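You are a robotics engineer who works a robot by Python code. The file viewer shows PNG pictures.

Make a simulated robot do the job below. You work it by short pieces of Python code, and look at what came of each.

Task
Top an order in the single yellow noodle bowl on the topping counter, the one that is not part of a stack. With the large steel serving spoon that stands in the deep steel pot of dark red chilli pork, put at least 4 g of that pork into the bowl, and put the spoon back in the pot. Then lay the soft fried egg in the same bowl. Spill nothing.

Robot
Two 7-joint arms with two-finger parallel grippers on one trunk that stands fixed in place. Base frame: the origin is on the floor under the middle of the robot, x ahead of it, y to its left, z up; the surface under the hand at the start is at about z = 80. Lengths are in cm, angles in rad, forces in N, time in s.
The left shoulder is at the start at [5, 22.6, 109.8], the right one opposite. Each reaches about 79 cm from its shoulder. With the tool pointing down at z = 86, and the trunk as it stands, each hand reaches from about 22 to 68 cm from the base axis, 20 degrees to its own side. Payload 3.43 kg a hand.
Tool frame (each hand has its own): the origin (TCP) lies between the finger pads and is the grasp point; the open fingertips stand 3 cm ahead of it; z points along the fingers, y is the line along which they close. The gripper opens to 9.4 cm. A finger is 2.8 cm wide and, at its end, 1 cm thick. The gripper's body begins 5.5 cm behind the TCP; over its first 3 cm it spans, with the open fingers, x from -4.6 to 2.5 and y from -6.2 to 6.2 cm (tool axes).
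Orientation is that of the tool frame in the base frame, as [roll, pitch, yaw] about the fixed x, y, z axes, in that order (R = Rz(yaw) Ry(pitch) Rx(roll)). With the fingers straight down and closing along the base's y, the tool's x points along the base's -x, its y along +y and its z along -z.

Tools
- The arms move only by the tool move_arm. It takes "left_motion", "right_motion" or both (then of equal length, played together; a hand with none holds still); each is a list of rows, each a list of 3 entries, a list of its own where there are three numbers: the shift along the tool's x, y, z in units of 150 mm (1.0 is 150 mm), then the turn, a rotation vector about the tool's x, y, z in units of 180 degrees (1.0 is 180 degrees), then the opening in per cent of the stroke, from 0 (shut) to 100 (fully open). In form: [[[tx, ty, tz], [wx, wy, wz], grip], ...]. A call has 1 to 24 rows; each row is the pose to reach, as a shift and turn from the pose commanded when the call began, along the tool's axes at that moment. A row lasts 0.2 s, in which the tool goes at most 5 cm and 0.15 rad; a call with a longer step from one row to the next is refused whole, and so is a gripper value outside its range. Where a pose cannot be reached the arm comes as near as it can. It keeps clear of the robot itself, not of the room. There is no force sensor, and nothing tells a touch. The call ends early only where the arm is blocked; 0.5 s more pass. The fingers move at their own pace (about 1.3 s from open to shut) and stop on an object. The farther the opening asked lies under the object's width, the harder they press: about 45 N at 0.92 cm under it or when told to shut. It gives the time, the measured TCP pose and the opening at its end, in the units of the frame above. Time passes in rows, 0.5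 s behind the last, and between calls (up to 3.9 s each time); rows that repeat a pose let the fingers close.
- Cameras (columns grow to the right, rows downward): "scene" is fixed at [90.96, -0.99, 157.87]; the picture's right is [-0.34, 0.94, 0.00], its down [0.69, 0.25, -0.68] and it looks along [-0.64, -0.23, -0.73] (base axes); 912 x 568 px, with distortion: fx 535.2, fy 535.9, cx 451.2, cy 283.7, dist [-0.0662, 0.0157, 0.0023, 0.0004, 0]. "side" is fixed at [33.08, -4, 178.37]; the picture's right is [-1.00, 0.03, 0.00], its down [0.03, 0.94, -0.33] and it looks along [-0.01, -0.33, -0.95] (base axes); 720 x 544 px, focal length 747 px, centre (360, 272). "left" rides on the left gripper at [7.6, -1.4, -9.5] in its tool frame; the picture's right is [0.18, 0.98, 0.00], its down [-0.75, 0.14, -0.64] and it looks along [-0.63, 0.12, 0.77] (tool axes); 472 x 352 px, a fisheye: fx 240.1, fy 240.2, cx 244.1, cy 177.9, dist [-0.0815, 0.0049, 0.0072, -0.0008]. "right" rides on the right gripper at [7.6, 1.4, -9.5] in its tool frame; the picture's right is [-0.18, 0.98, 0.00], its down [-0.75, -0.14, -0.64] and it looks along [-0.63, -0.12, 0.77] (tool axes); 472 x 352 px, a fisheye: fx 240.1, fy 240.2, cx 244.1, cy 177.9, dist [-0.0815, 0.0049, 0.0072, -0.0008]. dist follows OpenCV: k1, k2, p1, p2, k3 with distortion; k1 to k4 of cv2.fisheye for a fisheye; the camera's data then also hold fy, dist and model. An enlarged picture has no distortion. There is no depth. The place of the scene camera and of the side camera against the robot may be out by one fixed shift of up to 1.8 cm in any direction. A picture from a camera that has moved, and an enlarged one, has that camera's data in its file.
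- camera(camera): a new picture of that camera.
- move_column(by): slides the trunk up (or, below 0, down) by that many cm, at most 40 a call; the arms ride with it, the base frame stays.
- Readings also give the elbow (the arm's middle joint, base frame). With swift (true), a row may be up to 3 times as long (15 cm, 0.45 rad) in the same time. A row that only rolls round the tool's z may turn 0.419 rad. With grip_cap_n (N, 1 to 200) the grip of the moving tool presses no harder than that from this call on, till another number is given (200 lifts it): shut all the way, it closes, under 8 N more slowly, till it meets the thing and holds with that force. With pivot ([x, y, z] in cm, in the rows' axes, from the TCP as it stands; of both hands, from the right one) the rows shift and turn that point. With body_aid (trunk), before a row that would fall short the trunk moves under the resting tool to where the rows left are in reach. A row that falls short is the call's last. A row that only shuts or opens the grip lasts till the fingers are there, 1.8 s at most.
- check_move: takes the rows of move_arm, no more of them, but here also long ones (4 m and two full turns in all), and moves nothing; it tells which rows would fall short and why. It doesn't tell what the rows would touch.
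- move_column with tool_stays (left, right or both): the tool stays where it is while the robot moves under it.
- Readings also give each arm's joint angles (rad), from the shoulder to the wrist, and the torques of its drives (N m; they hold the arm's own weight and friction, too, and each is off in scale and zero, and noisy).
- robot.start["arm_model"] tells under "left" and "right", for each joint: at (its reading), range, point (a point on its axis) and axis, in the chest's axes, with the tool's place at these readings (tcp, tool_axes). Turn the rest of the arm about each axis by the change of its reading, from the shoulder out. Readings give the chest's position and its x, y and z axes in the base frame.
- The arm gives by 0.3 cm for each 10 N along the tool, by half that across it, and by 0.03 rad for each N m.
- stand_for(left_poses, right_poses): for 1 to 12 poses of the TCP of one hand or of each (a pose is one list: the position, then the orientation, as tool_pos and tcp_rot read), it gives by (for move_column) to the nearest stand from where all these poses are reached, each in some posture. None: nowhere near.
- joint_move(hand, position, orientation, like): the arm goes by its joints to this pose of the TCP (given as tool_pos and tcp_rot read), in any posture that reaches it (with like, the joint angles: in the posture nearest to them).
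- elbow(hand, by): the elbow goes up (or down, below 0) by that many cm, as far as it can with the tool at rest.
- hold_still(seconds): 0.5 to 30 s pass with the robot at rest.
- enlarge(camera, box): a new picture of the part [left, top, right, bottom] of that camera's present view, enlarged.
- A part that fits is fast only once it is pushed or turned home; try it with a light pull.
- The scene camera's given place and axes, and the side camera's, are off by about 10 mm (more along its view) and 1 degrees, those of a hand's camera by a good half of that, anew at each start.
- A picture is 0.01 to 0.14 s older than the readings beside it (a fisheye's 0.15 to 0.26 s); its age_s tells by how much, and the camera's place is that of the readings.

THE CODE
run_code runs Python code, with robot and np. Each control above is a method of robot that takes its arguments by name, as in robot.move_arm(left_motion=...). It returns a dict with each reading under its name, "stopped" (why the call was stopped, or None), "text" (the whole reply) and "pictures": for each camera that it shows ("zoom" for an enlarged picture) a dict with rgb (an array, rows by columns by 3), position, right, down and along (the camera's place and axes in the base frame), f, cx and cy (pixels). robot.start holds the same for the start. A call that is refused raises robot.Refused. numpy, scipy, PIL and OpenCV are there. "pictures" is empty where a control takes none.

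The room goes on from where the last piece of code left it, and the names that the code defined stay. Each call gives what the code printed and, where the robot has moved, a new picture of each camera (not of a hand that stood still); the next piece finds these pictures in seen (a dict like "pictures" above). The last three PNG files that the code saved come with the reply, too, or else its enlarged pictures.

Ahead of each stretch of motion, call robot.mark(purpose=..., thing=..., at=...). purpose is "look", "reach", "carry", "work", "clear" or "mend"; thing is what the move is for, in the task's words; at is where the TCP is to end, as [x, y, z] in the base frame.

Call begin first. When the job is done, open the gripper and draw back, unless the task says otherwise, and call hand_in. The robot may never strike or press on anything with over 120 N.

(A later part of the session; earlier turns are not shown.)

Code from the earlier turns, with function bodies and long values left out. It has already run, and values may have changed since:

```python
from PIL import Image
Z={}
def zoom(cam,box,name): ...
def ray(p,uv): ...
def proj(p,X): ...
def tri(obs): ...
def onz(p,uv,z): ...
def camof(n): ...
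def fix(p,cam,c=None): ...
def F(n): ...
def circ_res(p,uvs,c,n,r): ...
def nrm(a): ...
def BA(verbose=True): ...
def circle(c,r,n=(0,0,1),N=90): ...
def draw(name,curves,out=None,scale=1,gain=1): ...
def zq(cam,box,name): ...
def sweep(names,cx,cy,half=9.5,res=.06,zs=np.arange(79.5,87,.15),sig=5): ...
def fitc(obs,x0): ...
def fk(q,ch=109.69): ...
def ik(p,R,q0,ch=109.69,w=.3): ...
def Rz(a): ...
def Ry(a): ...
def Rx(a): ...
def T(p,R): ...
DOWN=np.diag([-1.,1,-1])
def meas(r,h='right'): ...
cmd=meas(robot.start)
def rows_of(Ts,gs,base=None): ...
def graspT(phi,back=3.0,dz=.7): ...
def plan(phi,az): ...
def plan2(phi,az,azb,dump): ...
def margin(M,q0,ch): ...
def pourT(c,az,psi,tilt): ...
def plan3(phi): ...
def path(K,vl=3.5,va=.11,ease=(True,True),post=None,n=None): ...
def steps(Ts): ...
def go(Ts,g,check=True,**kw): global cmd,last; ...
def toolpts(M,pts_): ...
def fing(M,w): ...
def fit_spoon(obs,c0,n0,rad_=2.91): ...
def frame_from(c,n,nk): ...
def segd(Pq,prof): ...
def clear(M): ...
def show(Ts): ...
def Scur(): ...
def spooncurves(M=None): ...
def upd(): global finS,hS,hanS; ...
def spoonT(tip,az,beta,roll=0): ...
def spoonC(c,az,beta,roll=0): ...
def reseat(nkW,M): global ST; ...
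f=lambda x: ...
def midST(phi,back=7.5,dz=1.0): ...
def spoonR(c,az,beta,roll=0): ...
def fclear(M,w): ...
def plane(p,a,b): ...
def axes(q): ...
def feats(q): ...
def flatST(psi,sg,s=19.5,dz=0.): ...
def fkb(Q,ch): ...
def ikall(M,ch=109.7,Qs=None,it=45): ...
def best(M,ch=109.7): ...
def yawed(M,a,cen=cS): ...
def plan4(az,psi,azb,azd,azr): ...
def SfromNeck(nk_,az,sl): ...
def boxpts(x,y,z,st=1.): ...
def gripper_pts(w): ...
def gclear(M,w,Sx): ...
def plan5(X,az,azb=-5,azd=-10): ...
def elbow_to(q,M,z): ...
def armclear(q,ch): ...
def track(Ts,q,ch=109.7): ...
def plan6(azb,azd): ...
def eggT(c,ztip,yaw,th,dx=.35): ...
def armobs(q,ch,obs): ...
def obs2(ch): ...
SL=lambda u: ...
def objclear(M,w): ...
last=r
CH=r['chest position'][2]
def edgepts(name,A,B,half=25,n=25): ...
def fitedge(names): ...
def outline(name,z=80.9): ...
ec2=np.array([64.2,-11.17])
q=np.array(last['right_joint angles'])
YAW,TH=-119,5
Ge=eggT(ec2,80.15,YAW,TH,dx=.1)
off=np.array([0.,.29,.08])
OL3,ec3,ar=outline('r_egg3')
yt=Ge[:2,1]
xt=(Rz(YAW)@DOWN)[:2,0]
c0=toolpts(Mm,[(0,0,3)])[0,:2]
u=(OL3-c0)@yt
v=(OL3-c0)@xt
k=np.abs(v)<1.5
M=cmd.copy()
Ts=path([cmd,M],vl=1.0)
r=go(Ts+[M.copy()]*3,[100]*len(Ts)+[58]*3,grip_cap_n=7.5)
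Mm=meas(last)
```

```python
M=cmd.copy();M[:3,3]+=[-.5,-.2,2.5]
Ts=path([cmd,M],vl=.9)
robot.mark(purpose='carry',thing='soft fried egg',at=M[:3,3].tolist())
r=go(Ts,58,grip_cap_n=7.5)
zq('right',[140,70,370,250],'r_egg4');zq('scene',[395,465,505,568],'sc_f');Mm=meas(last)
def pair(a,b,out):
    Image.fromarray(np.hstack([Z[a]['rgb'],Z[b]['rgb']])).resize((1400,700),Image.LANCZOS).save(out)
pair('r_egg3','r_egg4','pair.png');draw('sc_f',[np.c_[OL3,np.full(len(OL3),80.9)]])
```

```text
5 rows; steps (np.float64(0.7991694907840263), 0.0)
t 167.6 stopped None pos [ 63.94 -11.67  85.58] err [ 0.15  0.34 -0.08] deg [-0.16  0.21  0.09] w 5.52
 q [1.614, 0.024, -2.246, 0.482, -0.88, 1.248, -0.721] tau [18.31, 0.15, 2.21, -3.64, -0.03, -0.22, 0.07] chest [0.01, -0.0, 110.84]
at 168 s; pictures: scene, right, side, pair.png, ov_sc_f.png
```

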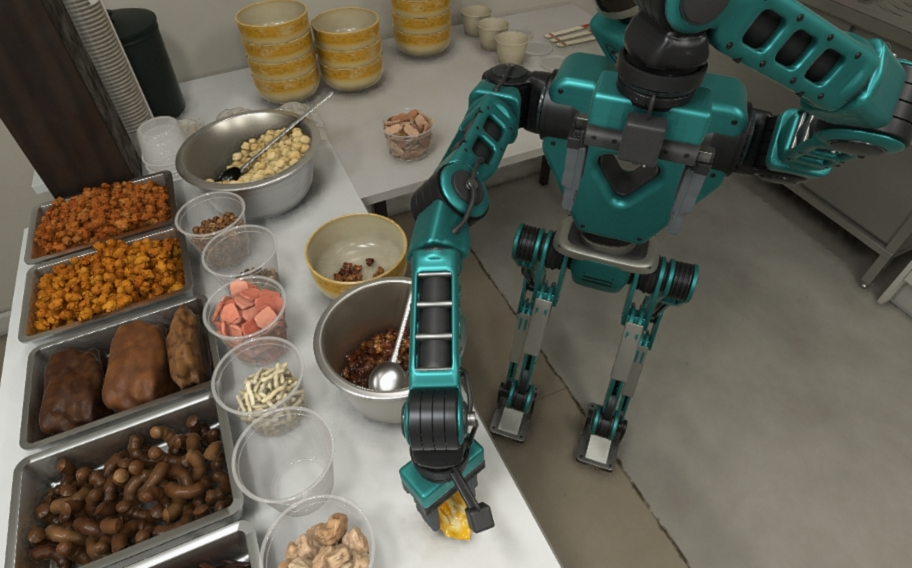

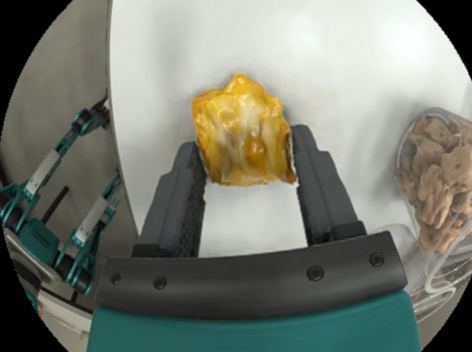

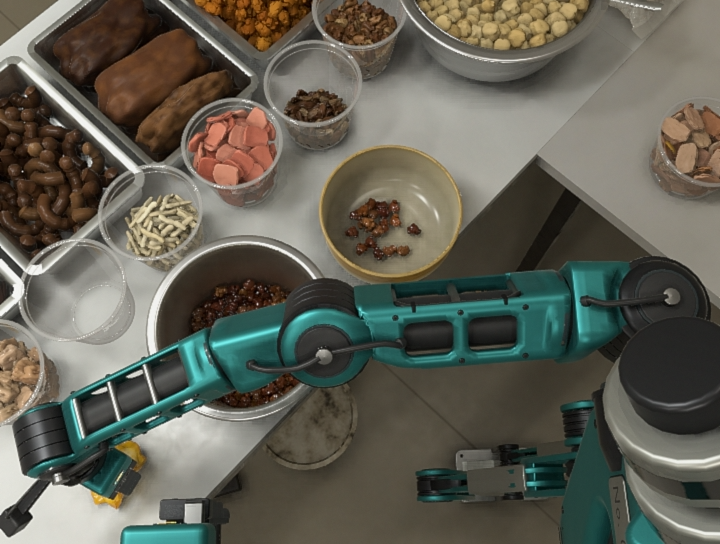

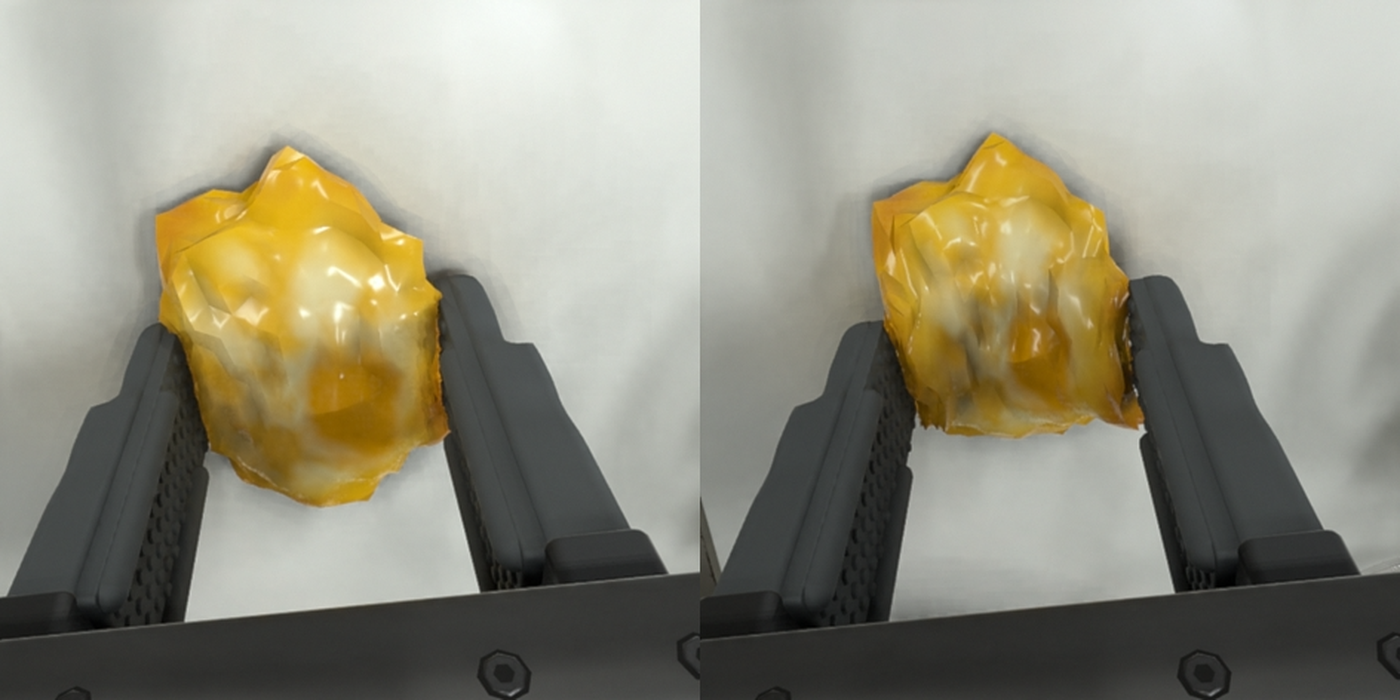

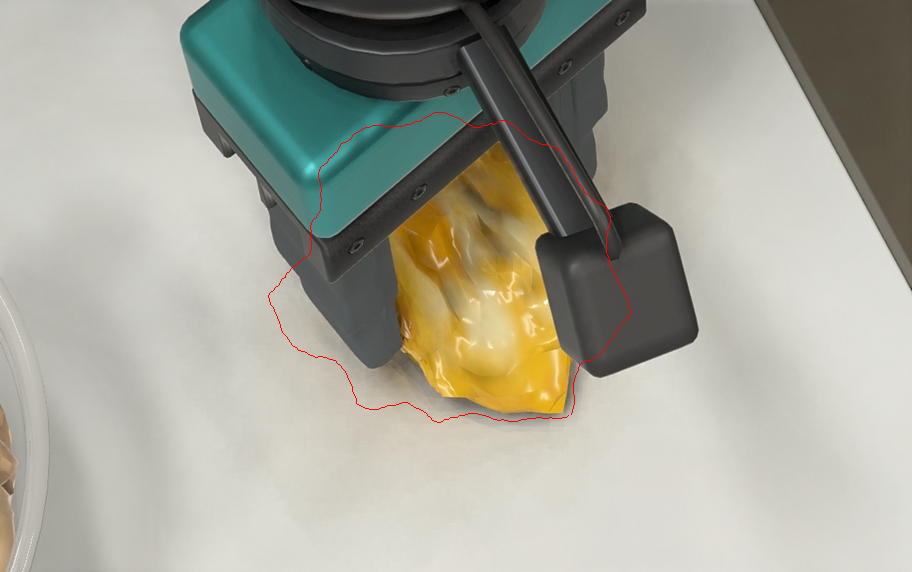

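```python
zq('right',[140,70,370,250],'r_egg5');zq('scene',[415,480,495,560],'sc_f');zq('left',[160,95,220,150],'l_egg');zq('side',[70,425,170,525],'si_f')
pair('r_egg4','r_egg5','pair.png');draw('l_egg',[],scale=1.7,gain=1.2);draw('si_f',[],gain=1.2)
```

```text
at 169 s; pictures: pair.png, ov_l_egg.png, ov_si_f.png
```

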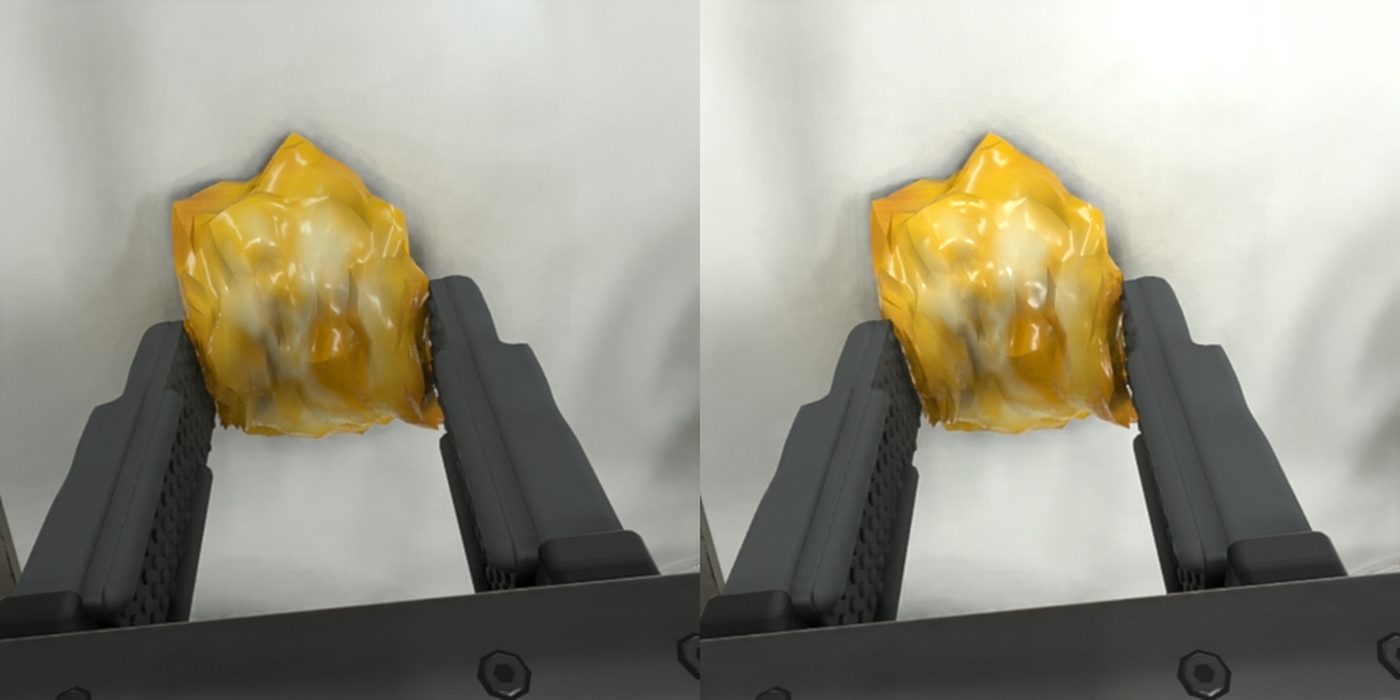

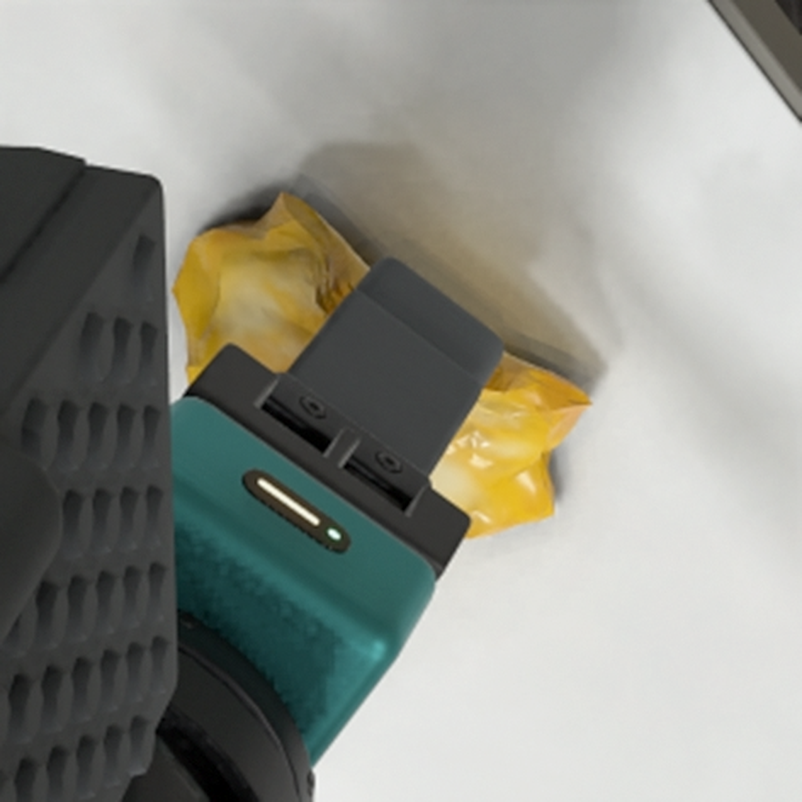

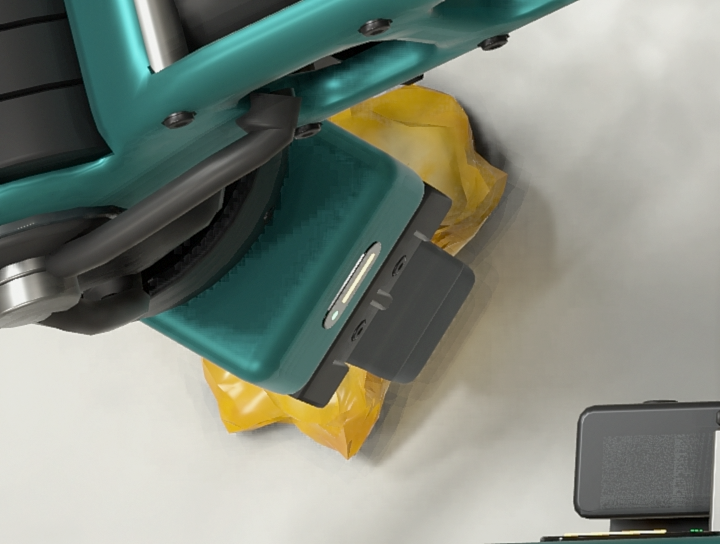

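```python
M=cmd.copy();M[:3,3]+=[0,0,-2.15]
Ts=path([cmd,M],vl=.7)
robot.mark(purpose='mend',thing='deepen the hold on the soft fried egg',at=M[:3,3].tolist())
r=go([cmd.copy()]+Ts,44,grip_cap_n=7.5)
zq('right',[140,70,370,250],'r_egg6');zq('scene',[405,470,505,565],'sc_f');zq('left',[160,95,220,150],'l_egg')
pair('r_egg5','r_egg6','pair.png');draw('l_egg',[],scale=1.5,gain=1.2);draw('sc_f',[],gain=1.2)
```

```text
6 rows; steps (np.float64(0.671875), 0.0)
t 172.1 stopped None pos [ 63.82 -11.77  84.19] err [0.03 0.24 0.68] deg [-0.06  0.04  0.32] w 4.29
 q [1.56, -0.005, -2.239, 0.394, -0.881, 1.257, -0.754] tau [10.13, -0.37, 0.52, -1.85, -0.31, -0.09, -0.04] chest [-0.11, 0.01, 110.74]
at 172 s; pictures: scene, right, side, pair.png, ov_l_egg.png, ov_sc_f.png
```

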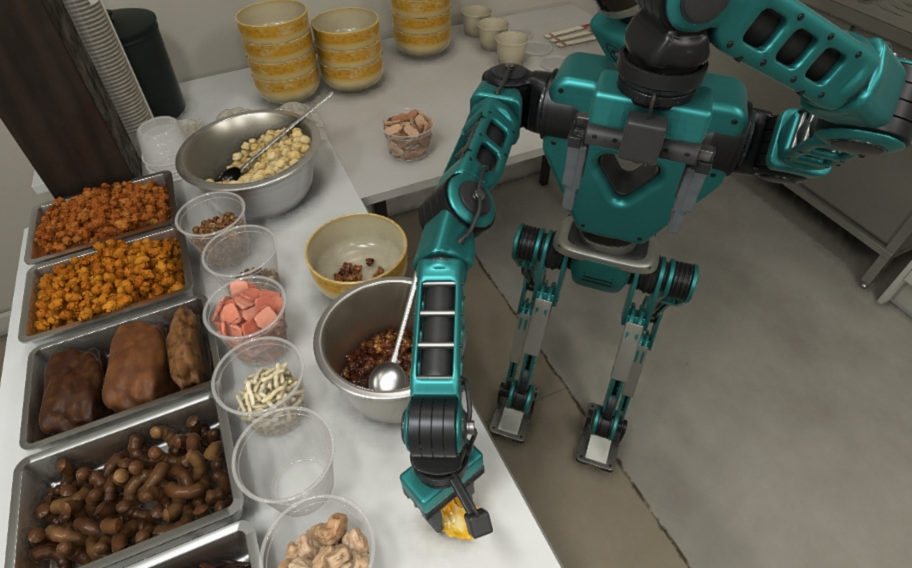

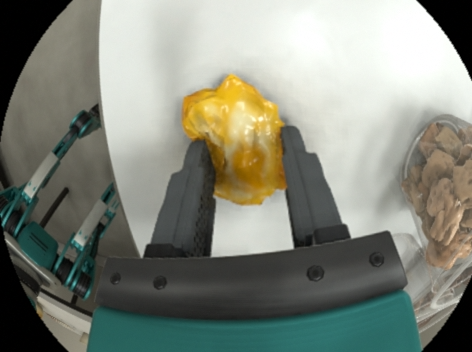

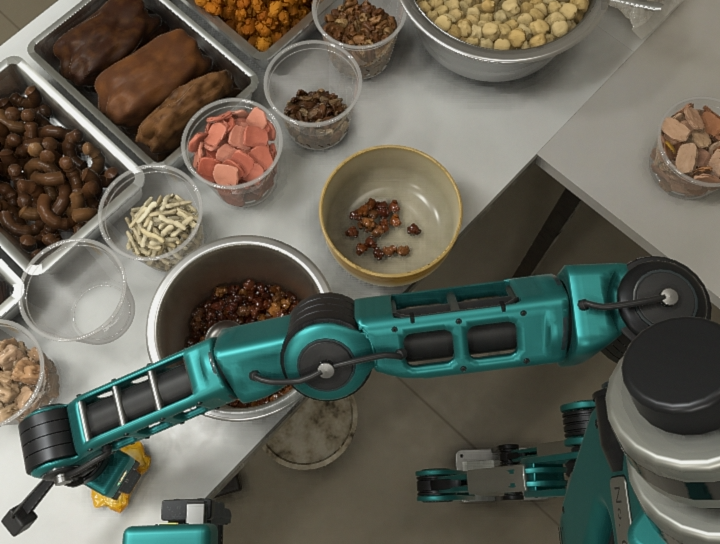

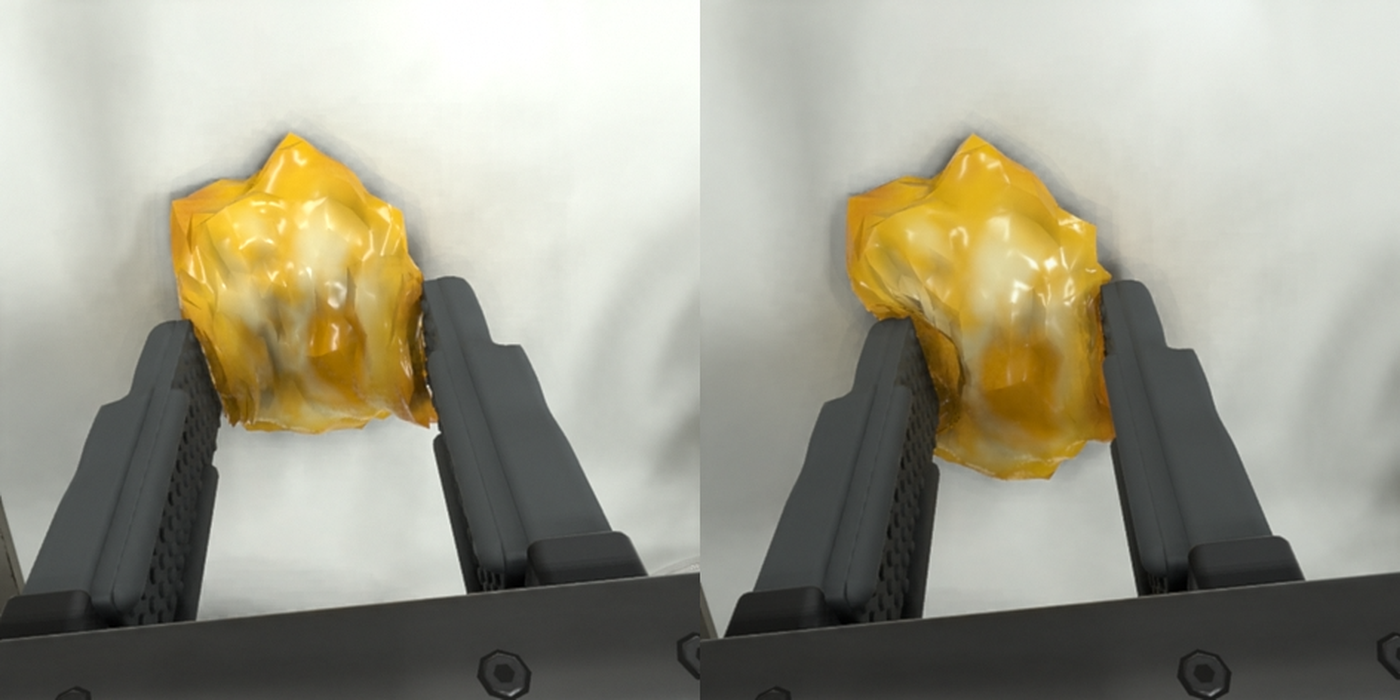

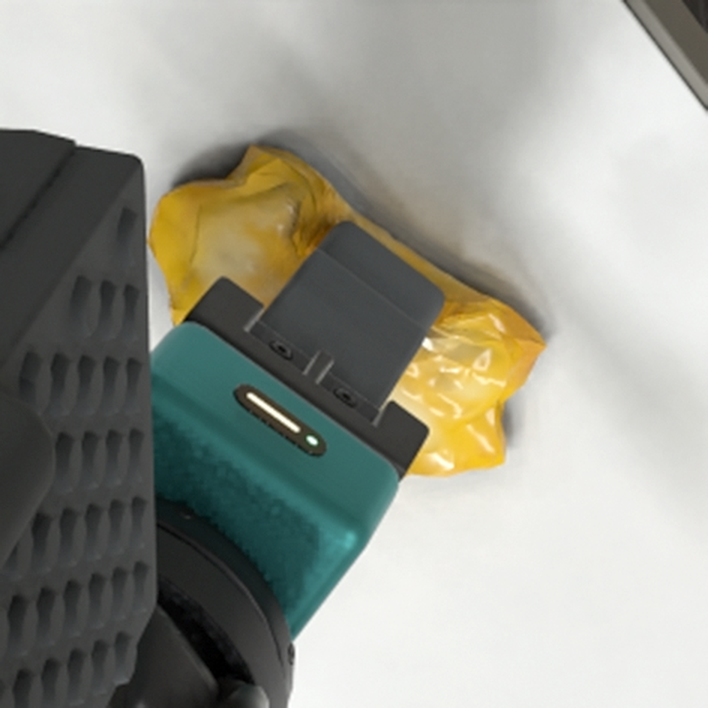

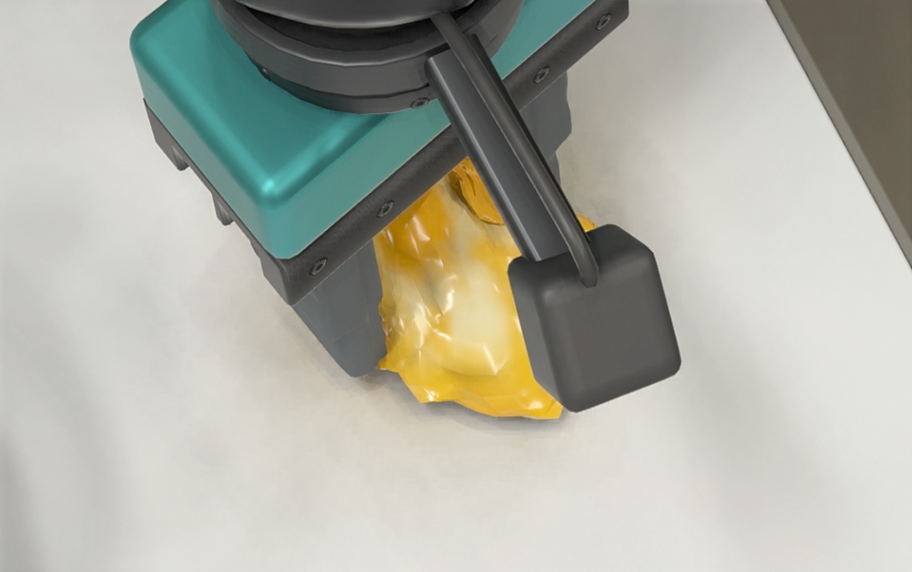

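```python
Ts=[]
for z in[.9,1.5,1.9,2.1,2.15,2.15]:
    M=cmd.copy();M[2,3]+=z;Ts.append(M)
robot.mark(purpose='mend',thing='let the soft fried egg lie flat again',at=M[:3,3].tolist())
r=go(Ts,[44,60,80,100,100,100],check=False,grip_cap_n=12)
zq('right',[140,60,370,240],'r_egg3');Mm=meas(last)
OL3,ec3,ar=outline('r_egg3');print(ec3,ar)
c0=toolpts(Mm,[(0,0,3)])[0,:2];u=(OL3-c0)@yt;v=(OL3-c0)@xt;k=np.abs(v)<1.5;print('edges along y',u[k].min(),u[k].max(),'centre',(ec3-c0)@xt,(ec3-c0)@yt)
draw('r_egg3',[np.c_[OL3,np.full(len(OL3),80.9)]]+fing(Mm,9.4),scale=2)
```

```text
6 rows; steps (np.float64(0.9000000000000057), 0.0)
t 173.7 stopped None pos [ 63.98 -11.81  85.86] err [0.19 0.2  0.2 ] deg [ 0.16 -0.07 -0.08] w 9.41
 q [1.604, 0.016, -2.234, 0.45, -0.885, 1.271, -0.738] tau [18.56, 0.41, 2.23, -3.71, 0.04, -0.13, 0.05] chest [0.08, 0.01, 110.7]
[ 63.71 -11.51] 51.79233925353856
edges along y -4.360830821469308 3.755371910583345 centre -0.12760977864797482 -0.3706664367400236
at 174 s; pictures: scene, right, side, ov_r_egg3.png
```

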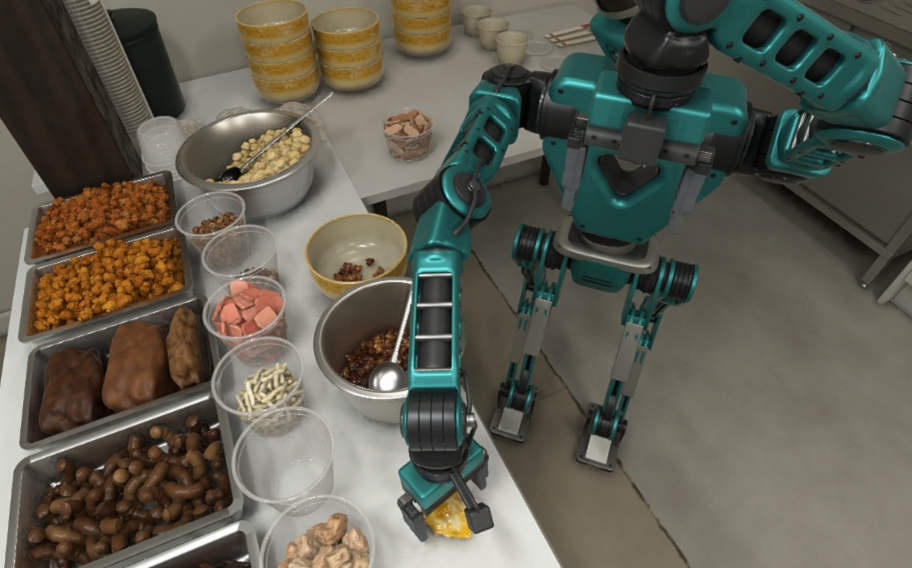

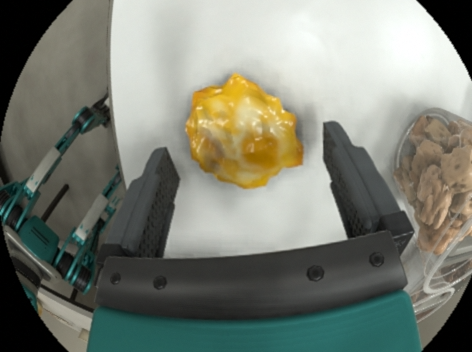

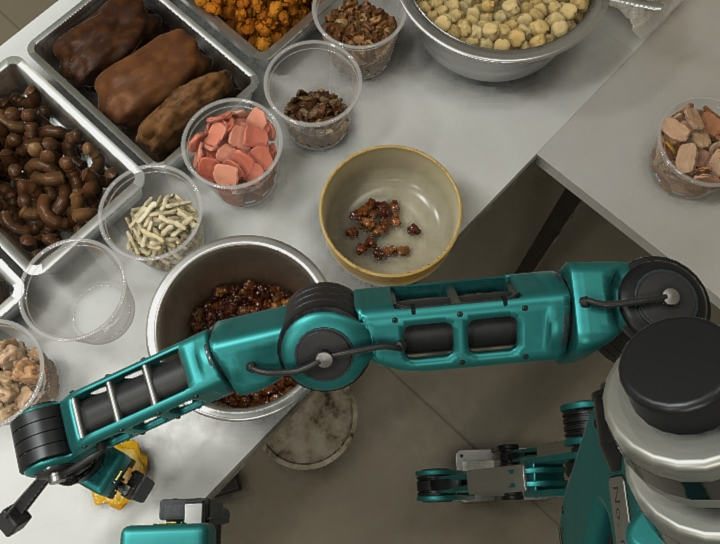

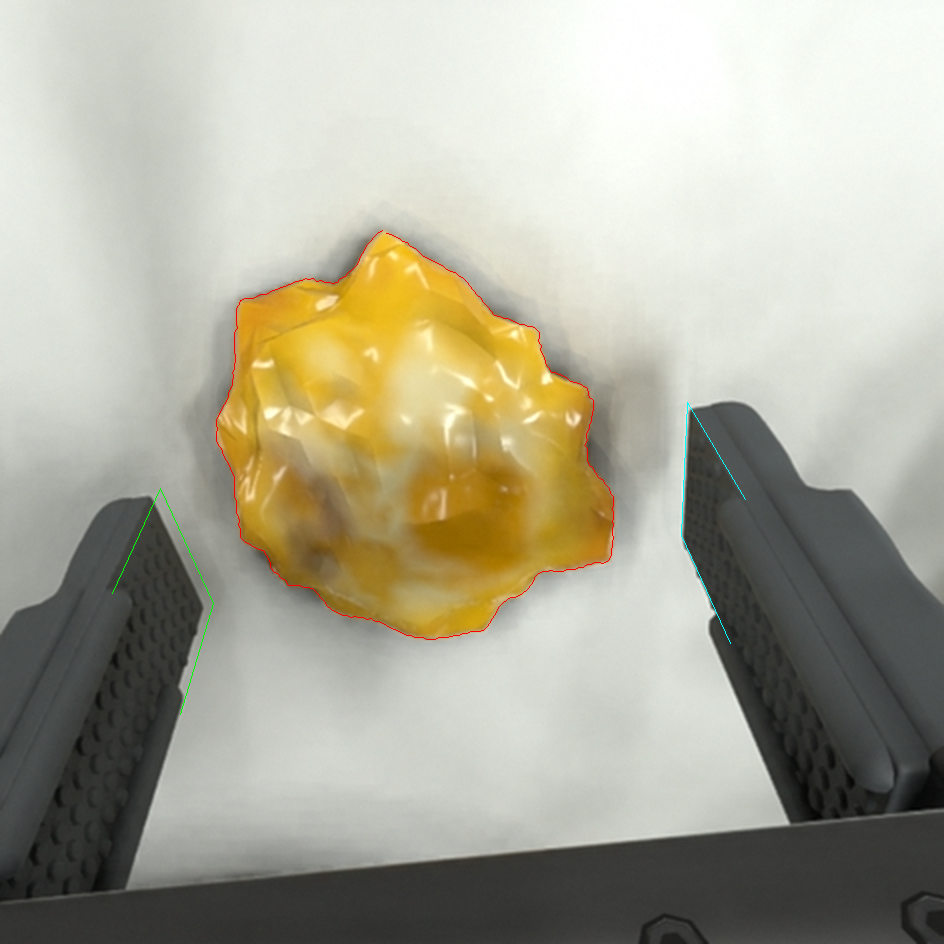

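```python
print(cmd)
print(last['text'][:1500])
r1=robot.enlarge(camera='right', box=[140,70,370,250])
```

```text
[[  0.48   0.87   0.04  63.79]
 [  0.87  -0.48   0.08 -12.01]
 [  0.09   0.    -1.    85.66]
 [  0.     0.     0.     1.  ]]
t: 173.7
left_tool_pos: [43.58, -0.02, 124.59]
left_tcp_rot: [3.141, 0.001, 3.141]
left_width: 9.39
left_joint angles: [2.258, 0.024, -1.532, 0.908, -1.023, 2.012, -2.119]
left_joint torques: [11.47, 2.59, 2.92, -1.78, 0.13, 0.08, -0.1]
left_elbow: [28.65, 21.51, 130.02]
right_tool_pos: [63.98, -11.81, 85.86]
right_tcp_rot: [-3.139, -0.086, 1.066]
right_width: 9.41
right_joint angles: [1.604, 0.016, -2.234, 0.45, -0.885, 1.271, -0.738]
right_joint torques: [18.56, 0.41, 2.23, -3.71, 0.04, -0.13, 0.05]
right_elbow: [35.61, -21.57, 110.24]
right joints allow a turn about the tool's z of: [3.665, -2.269]
trunk travel left (down, up): [-13.5, 13.2]
chest position: [0.08, 0.01, 110.7]
chest axes: [[1.0, 0.0, 0.0], [0.0, 1.0, 0.0], [0.0, 0.0, 1.0]]
at 174 s; pictures: 276_zoom.png
```

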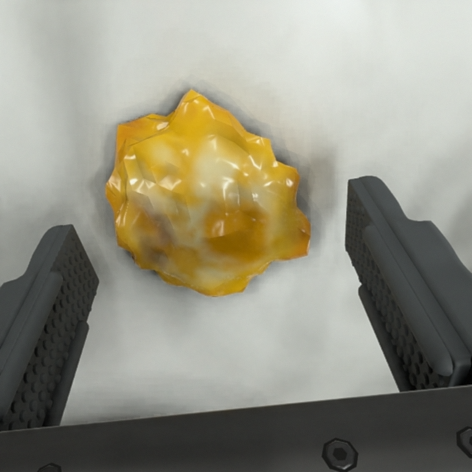

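```python
for cam in ['scene','side','right']:
    p=robot.camera(camera=cam)
print(Z.keys())
from PIL import Image
for cam in ['scene','side','right']:
    p=robot.camera(camera=cam)['pictures'][cam]
    Image.fromarray(p['rgb']).save(f'now_{cam}.png')
```

```text
dict_keys(['sc_pot', 'si_pot', 'sc_egg', 'si_egg', 'si_bowl', 'si_handle', 'l_pot', 'r_pot', 'r_bowl', 'sc_sp', 'si_sp', 'r_sp', 'l_sp', 'sc_h', 'r_h', 's_scene', 's_right', 's_left', 's_side', 'sc_rf', 'sc_lf', 'si_rf', 'sc_heap', 'si_heap', 'l_heap', 'r_heap', 'sc_far', 'r_far', 'si_far', 'r_pre', 'r_pre2', 'r_egg', 'sc_pre', 'sc_sp2', 'si_sp2', 'sc_pot2', 'sc_a', 'si_a', 'sc_b', 'si_b', 'r_b', 'r_b2', 'sc_p3', 'si_p3', 'r_p3', 'r_b3', 'sc_g', 'sc_c', 'si_c', 'r_c', 'r_d', 'r_e', 'r_a', 'sc_e', 'si_e', 'r_f', 'l_a', 'r_egg2', 'r_cup', 'sc_cup', 'r_egg3', 'r_edge', 'sc_edge', 'sc_f', 'r_egg4', 'r_egg5', 'l_egg', 'si_f', 'r_egg6'])
at 174 s; pictures: now_scene.png, now_side.png, now_right.png
```

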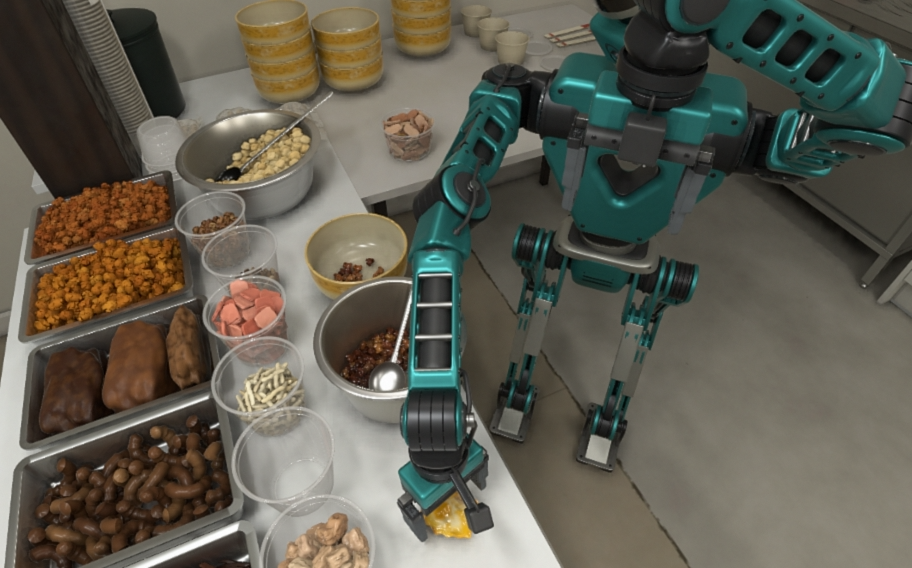

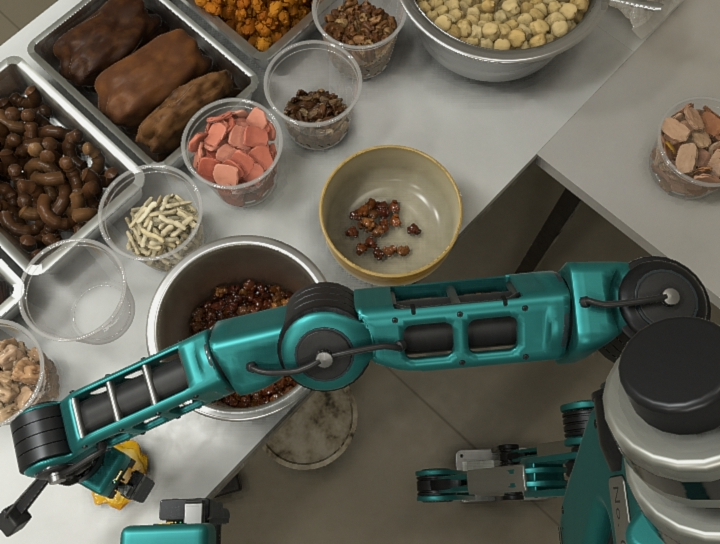

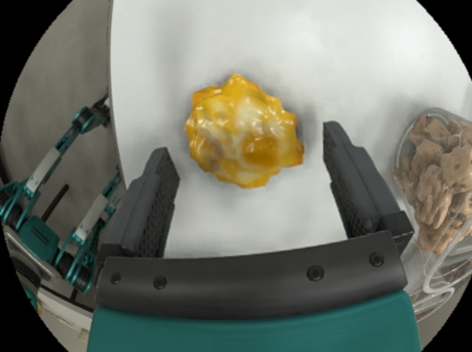

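```python
names=['r_egg','r_egg2','r_egg3','r_egg4','r_egg5','r_egg6']
ims=[Image.fromarray(Z[n]['rgb']).resize((472,int(472*Z[n]['rgb'].shape[0]/Z[n]['rgb'].shape[1]))) for n in names]
W=Image.new('RGB',(472*3,472*2))
for i,im in enumerate(ims): W.paste(im,((i%3)*472,(i//3)*472))
W.save('cmp.png')
p=zq('right',[185,75,305,195],'r_egg7')
Image.fromarray(p['rgb']).resize((944,944),Image.LANCZOS).save('egg7.png')
```

```text
at 174 s; pictures: cmp.png, egg7.png
```

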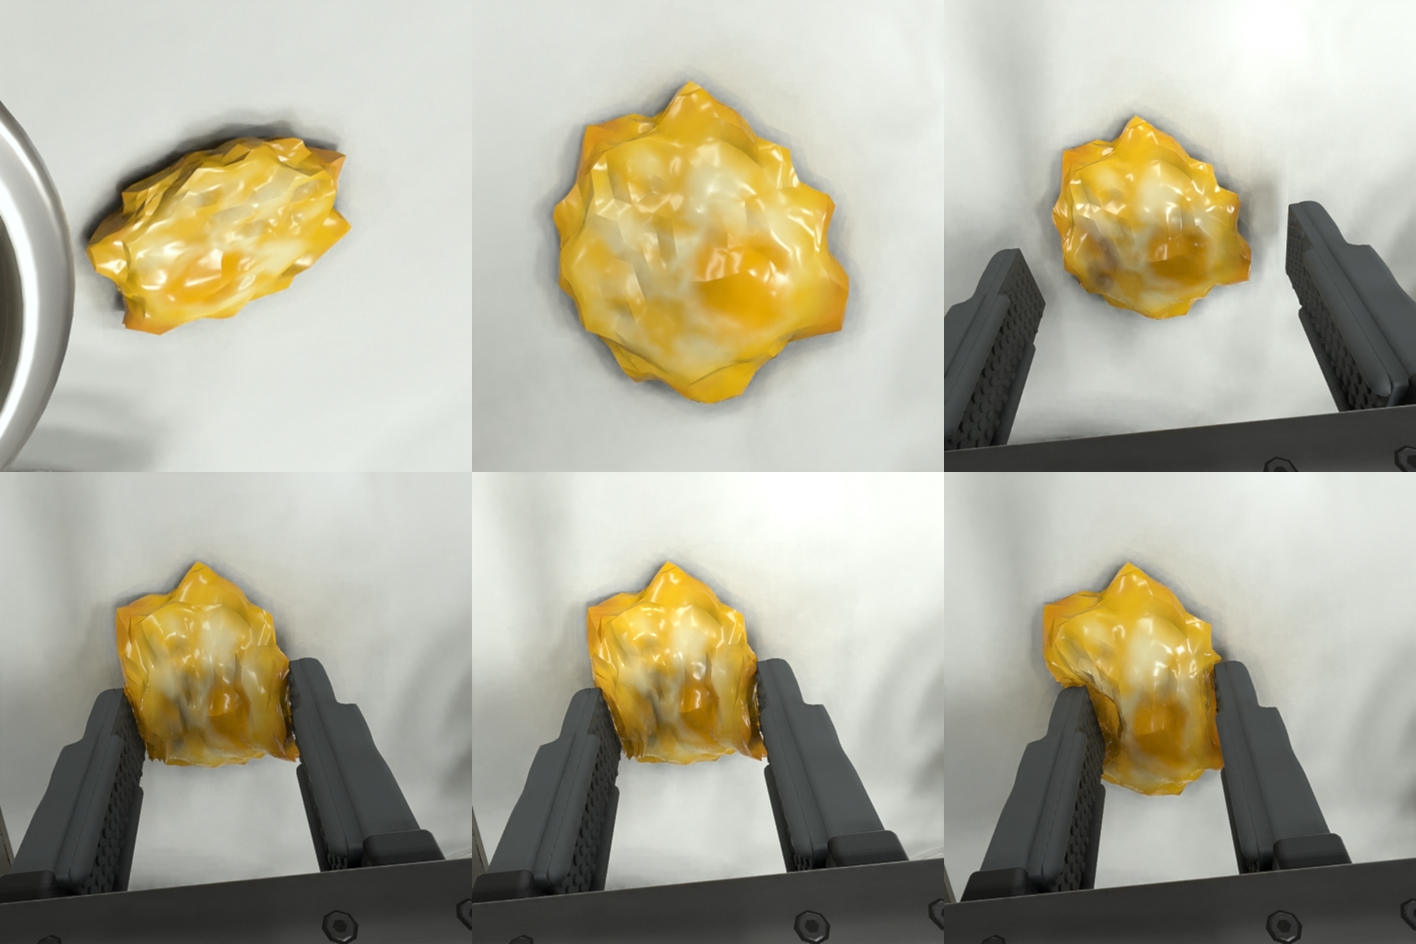

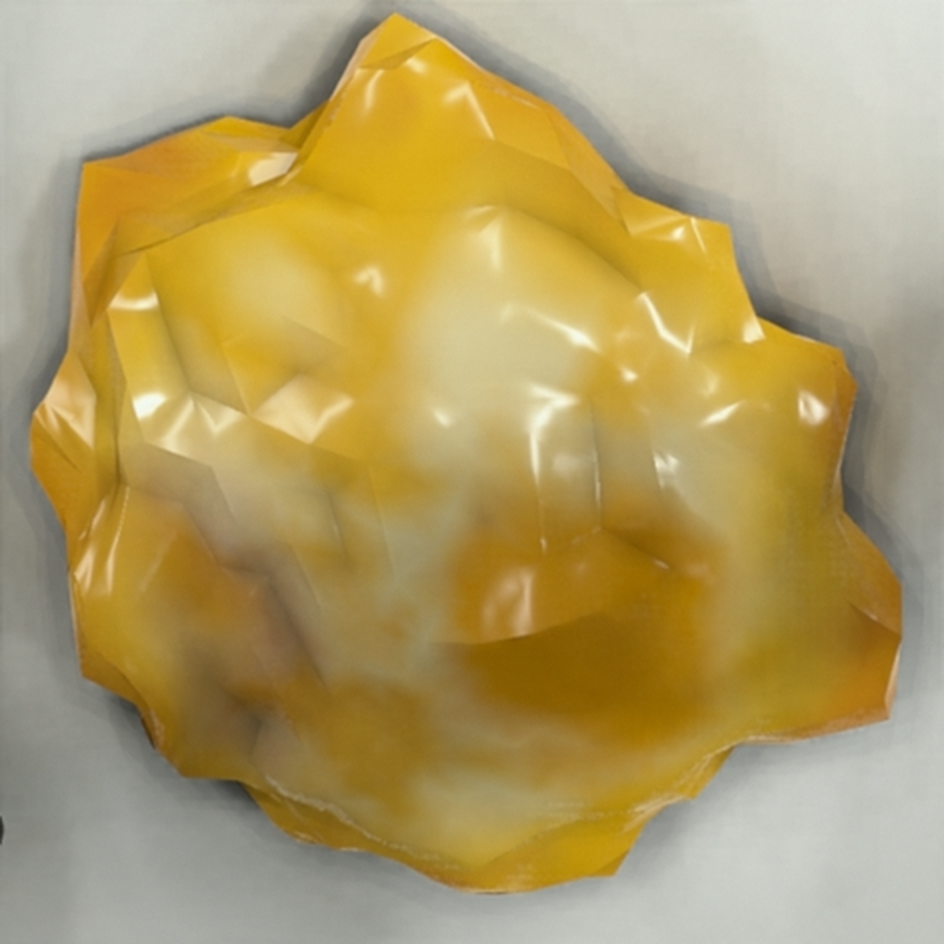

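```python
e3=np.array([[63.7,-11.5,81.3]])
outs=[]
for cam,half in (('scene',40),('side',50),('left',36)):
    p=robot.camera(camera=cam)['pictures'][cam]
    Z['tmp_'+cam]=p
    try:
        uv=proj(fix(p,cam),e3)[0]
    except Exception as ex:
        print(ex);continue
    print(cam,uv)
    H,Wd=p['rgb'].shape[:2]
    u=int(np.clip(uv[0],half,Wd-half));v=int(np.clip(uv[1],half,H-half))
    z=robot.enlarge(camera=cam,box=[u-half,v-half,u+half,v+half])['pictures']['zoom']
    outs.append(Image.fromarray(z['rgb']).resize((600,600),Image.LANCZOS))
W=Image.new('RGB',(600*len(outs),600))
for i,im in enumerate(outs): W.paste(im,(600*i,0))
W.save('cmp.png')
```

```text
scene [449.58 508.24]
side [117.6  471.58]
left [186.01 119.13]
at 174 s; pictures: cmp.png
```

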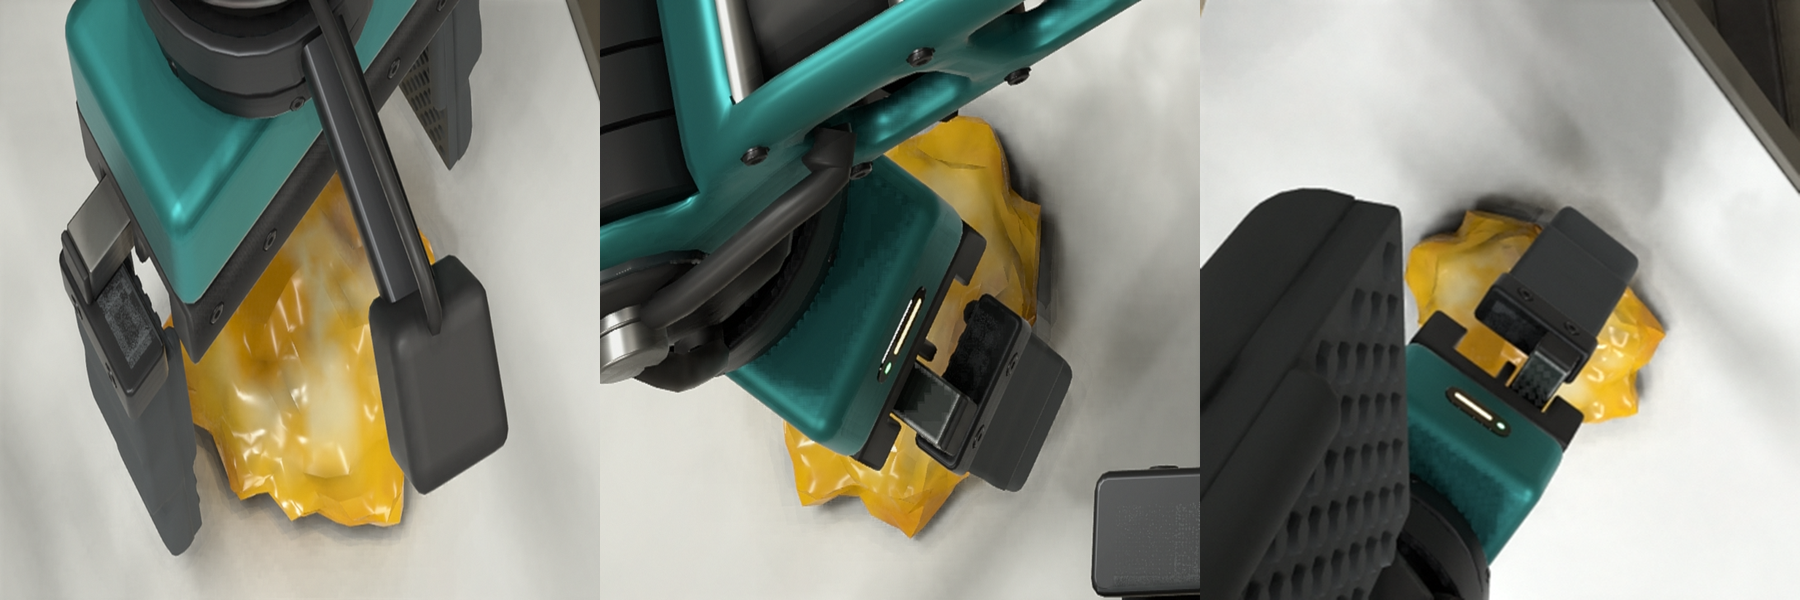

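```python
names=['r_egg','sc_egg','l_egg','si_egg']
W=Image.new('RGB',(1600,1400))
for i,n in enumerate(names):
    im=Image.fromarray(Z[n]['rgb']);s=min(800/im.width,700/im.height)
    W.paste(im.resize((int(im.width*s),int(im.height*s)),Image.LANCZOS),((i%2)*800,(i//2)*700))
    print(n,Z[n]['position'],Z[n]['along'],Z[n]['f'],Z[n]['rgb'].shape)
W.save('cmp.png')
import os,glob
fs=sorted(glob.glob('/workdir/runs/start0/*.png'))
print(len(fs));print([os.path.basename(f) for f in fs if os.path.basename(f)[:3].isdigit() and int(os.path.basename(f)[:3])>=245])
```

```text
r_egg [ 29.29 -18.15 114.79] [ 0.45 -0.37 -0.81] 1120.5 (472, 472, 3)
sc_egg [ 90.96  -0.99 157.87] [-0.64 -0.23 -0.73] 3298.6 (572, 912, 3)
l_egg [ 35.9   -1.5  133.99] [ 0.63  0.12 -0.77] 1631.7 (472, 472, 3)
si_egg [ 33.08  -4.   178.37] [-0.01 -0.33 -0.95] 3871.8 (544, 720, 3)
65
[]
at 174 s; pictures: cmp.png
```

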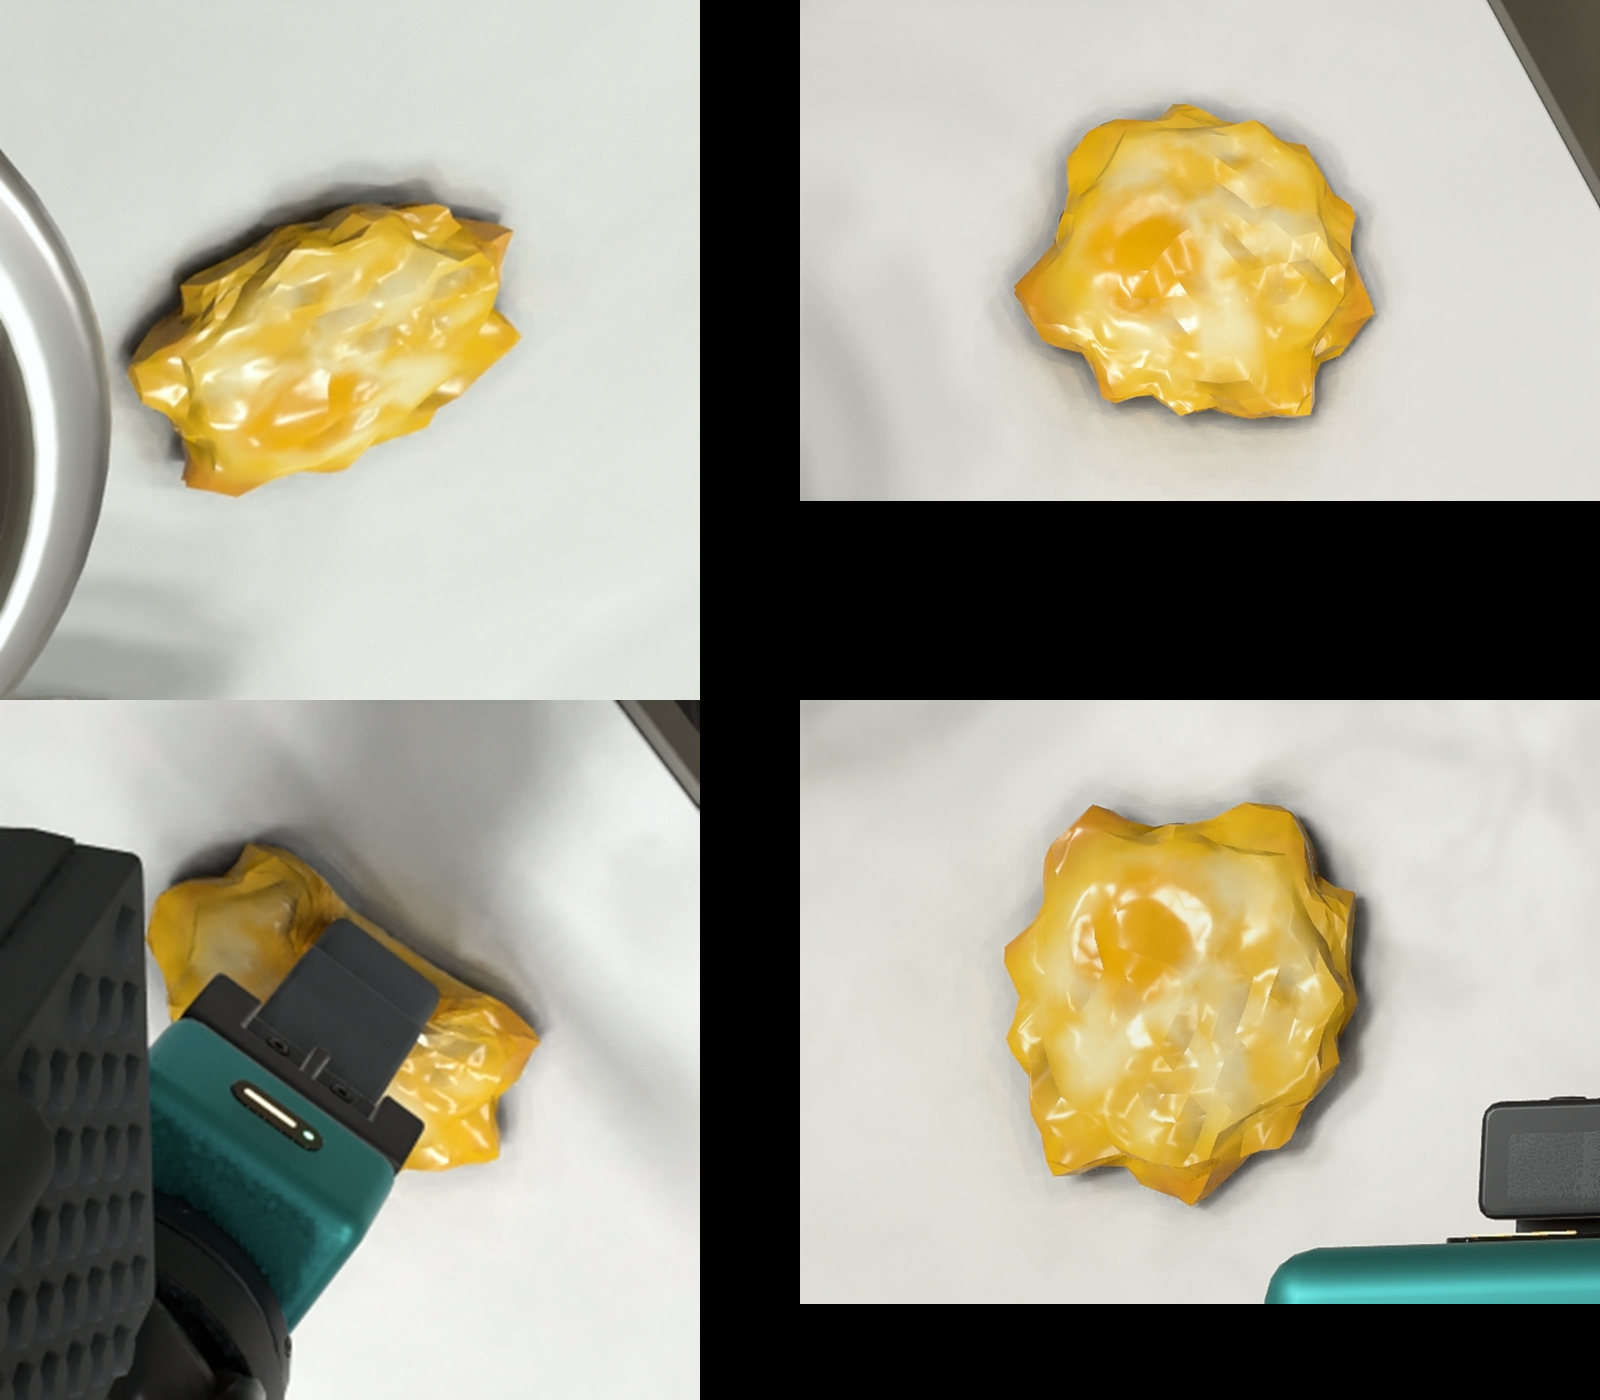

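```python
G0=cmd.copy()
G1=cmd.copy();G1[:3,3]+=-0.3*cmd[:3,1]*np.array([1,1,0]);G1[2,3]=83.16+0.42
G2=G1.copy();G2[2,3]=83.16
robot.mark(purpose='mend',thing='soft fried egg',at=[float(v) for v in G2[:3,3]])
def lerp(A,B,t):
    M=A.copy();M[:3,3]=A[:3,3]*(1-t)+B[:3,3]*t;return M
Ga=lerp(G0,G1,1);Ga[2,3]=84.9
Gb=G1.copy();Gb[2,3]=84.0
Ts=[Ga,Gb,G1,G1,lerp(G1,G2,.5),G2,G2]
gs=[100,100,100,75,71,67,52]
r=go(Ts,gs,grip_cap_n=7.5)
zq('right',[140,70,370,250],'r_egg8');zq('left',[150,83,222,155],'l_egg8');zq('scene',[400,468,500,568],'sc_egg8')
```

```text
7 rows; steps (np.float64(0.9000000000000057), 0.0)
t 179.0 stopped None pos [ 63.5  -11.63  83.2 ] err [-0.03  0.23  0.04] deg [0.13 0.1  0.21] w 4.99
 q [1.569, 0.023, -2.236, 0.476, -0.901, 1.213, -0.717] tau [19.14, 0.17, 2.19, -3.71, -0.09, -0.23, 0.1] chest [0.09, 0.01, 110.7]
at 179 s; pictures: scene, right, side, 292_zoom.png, 293_zoom.png, 294_zoom.png
```

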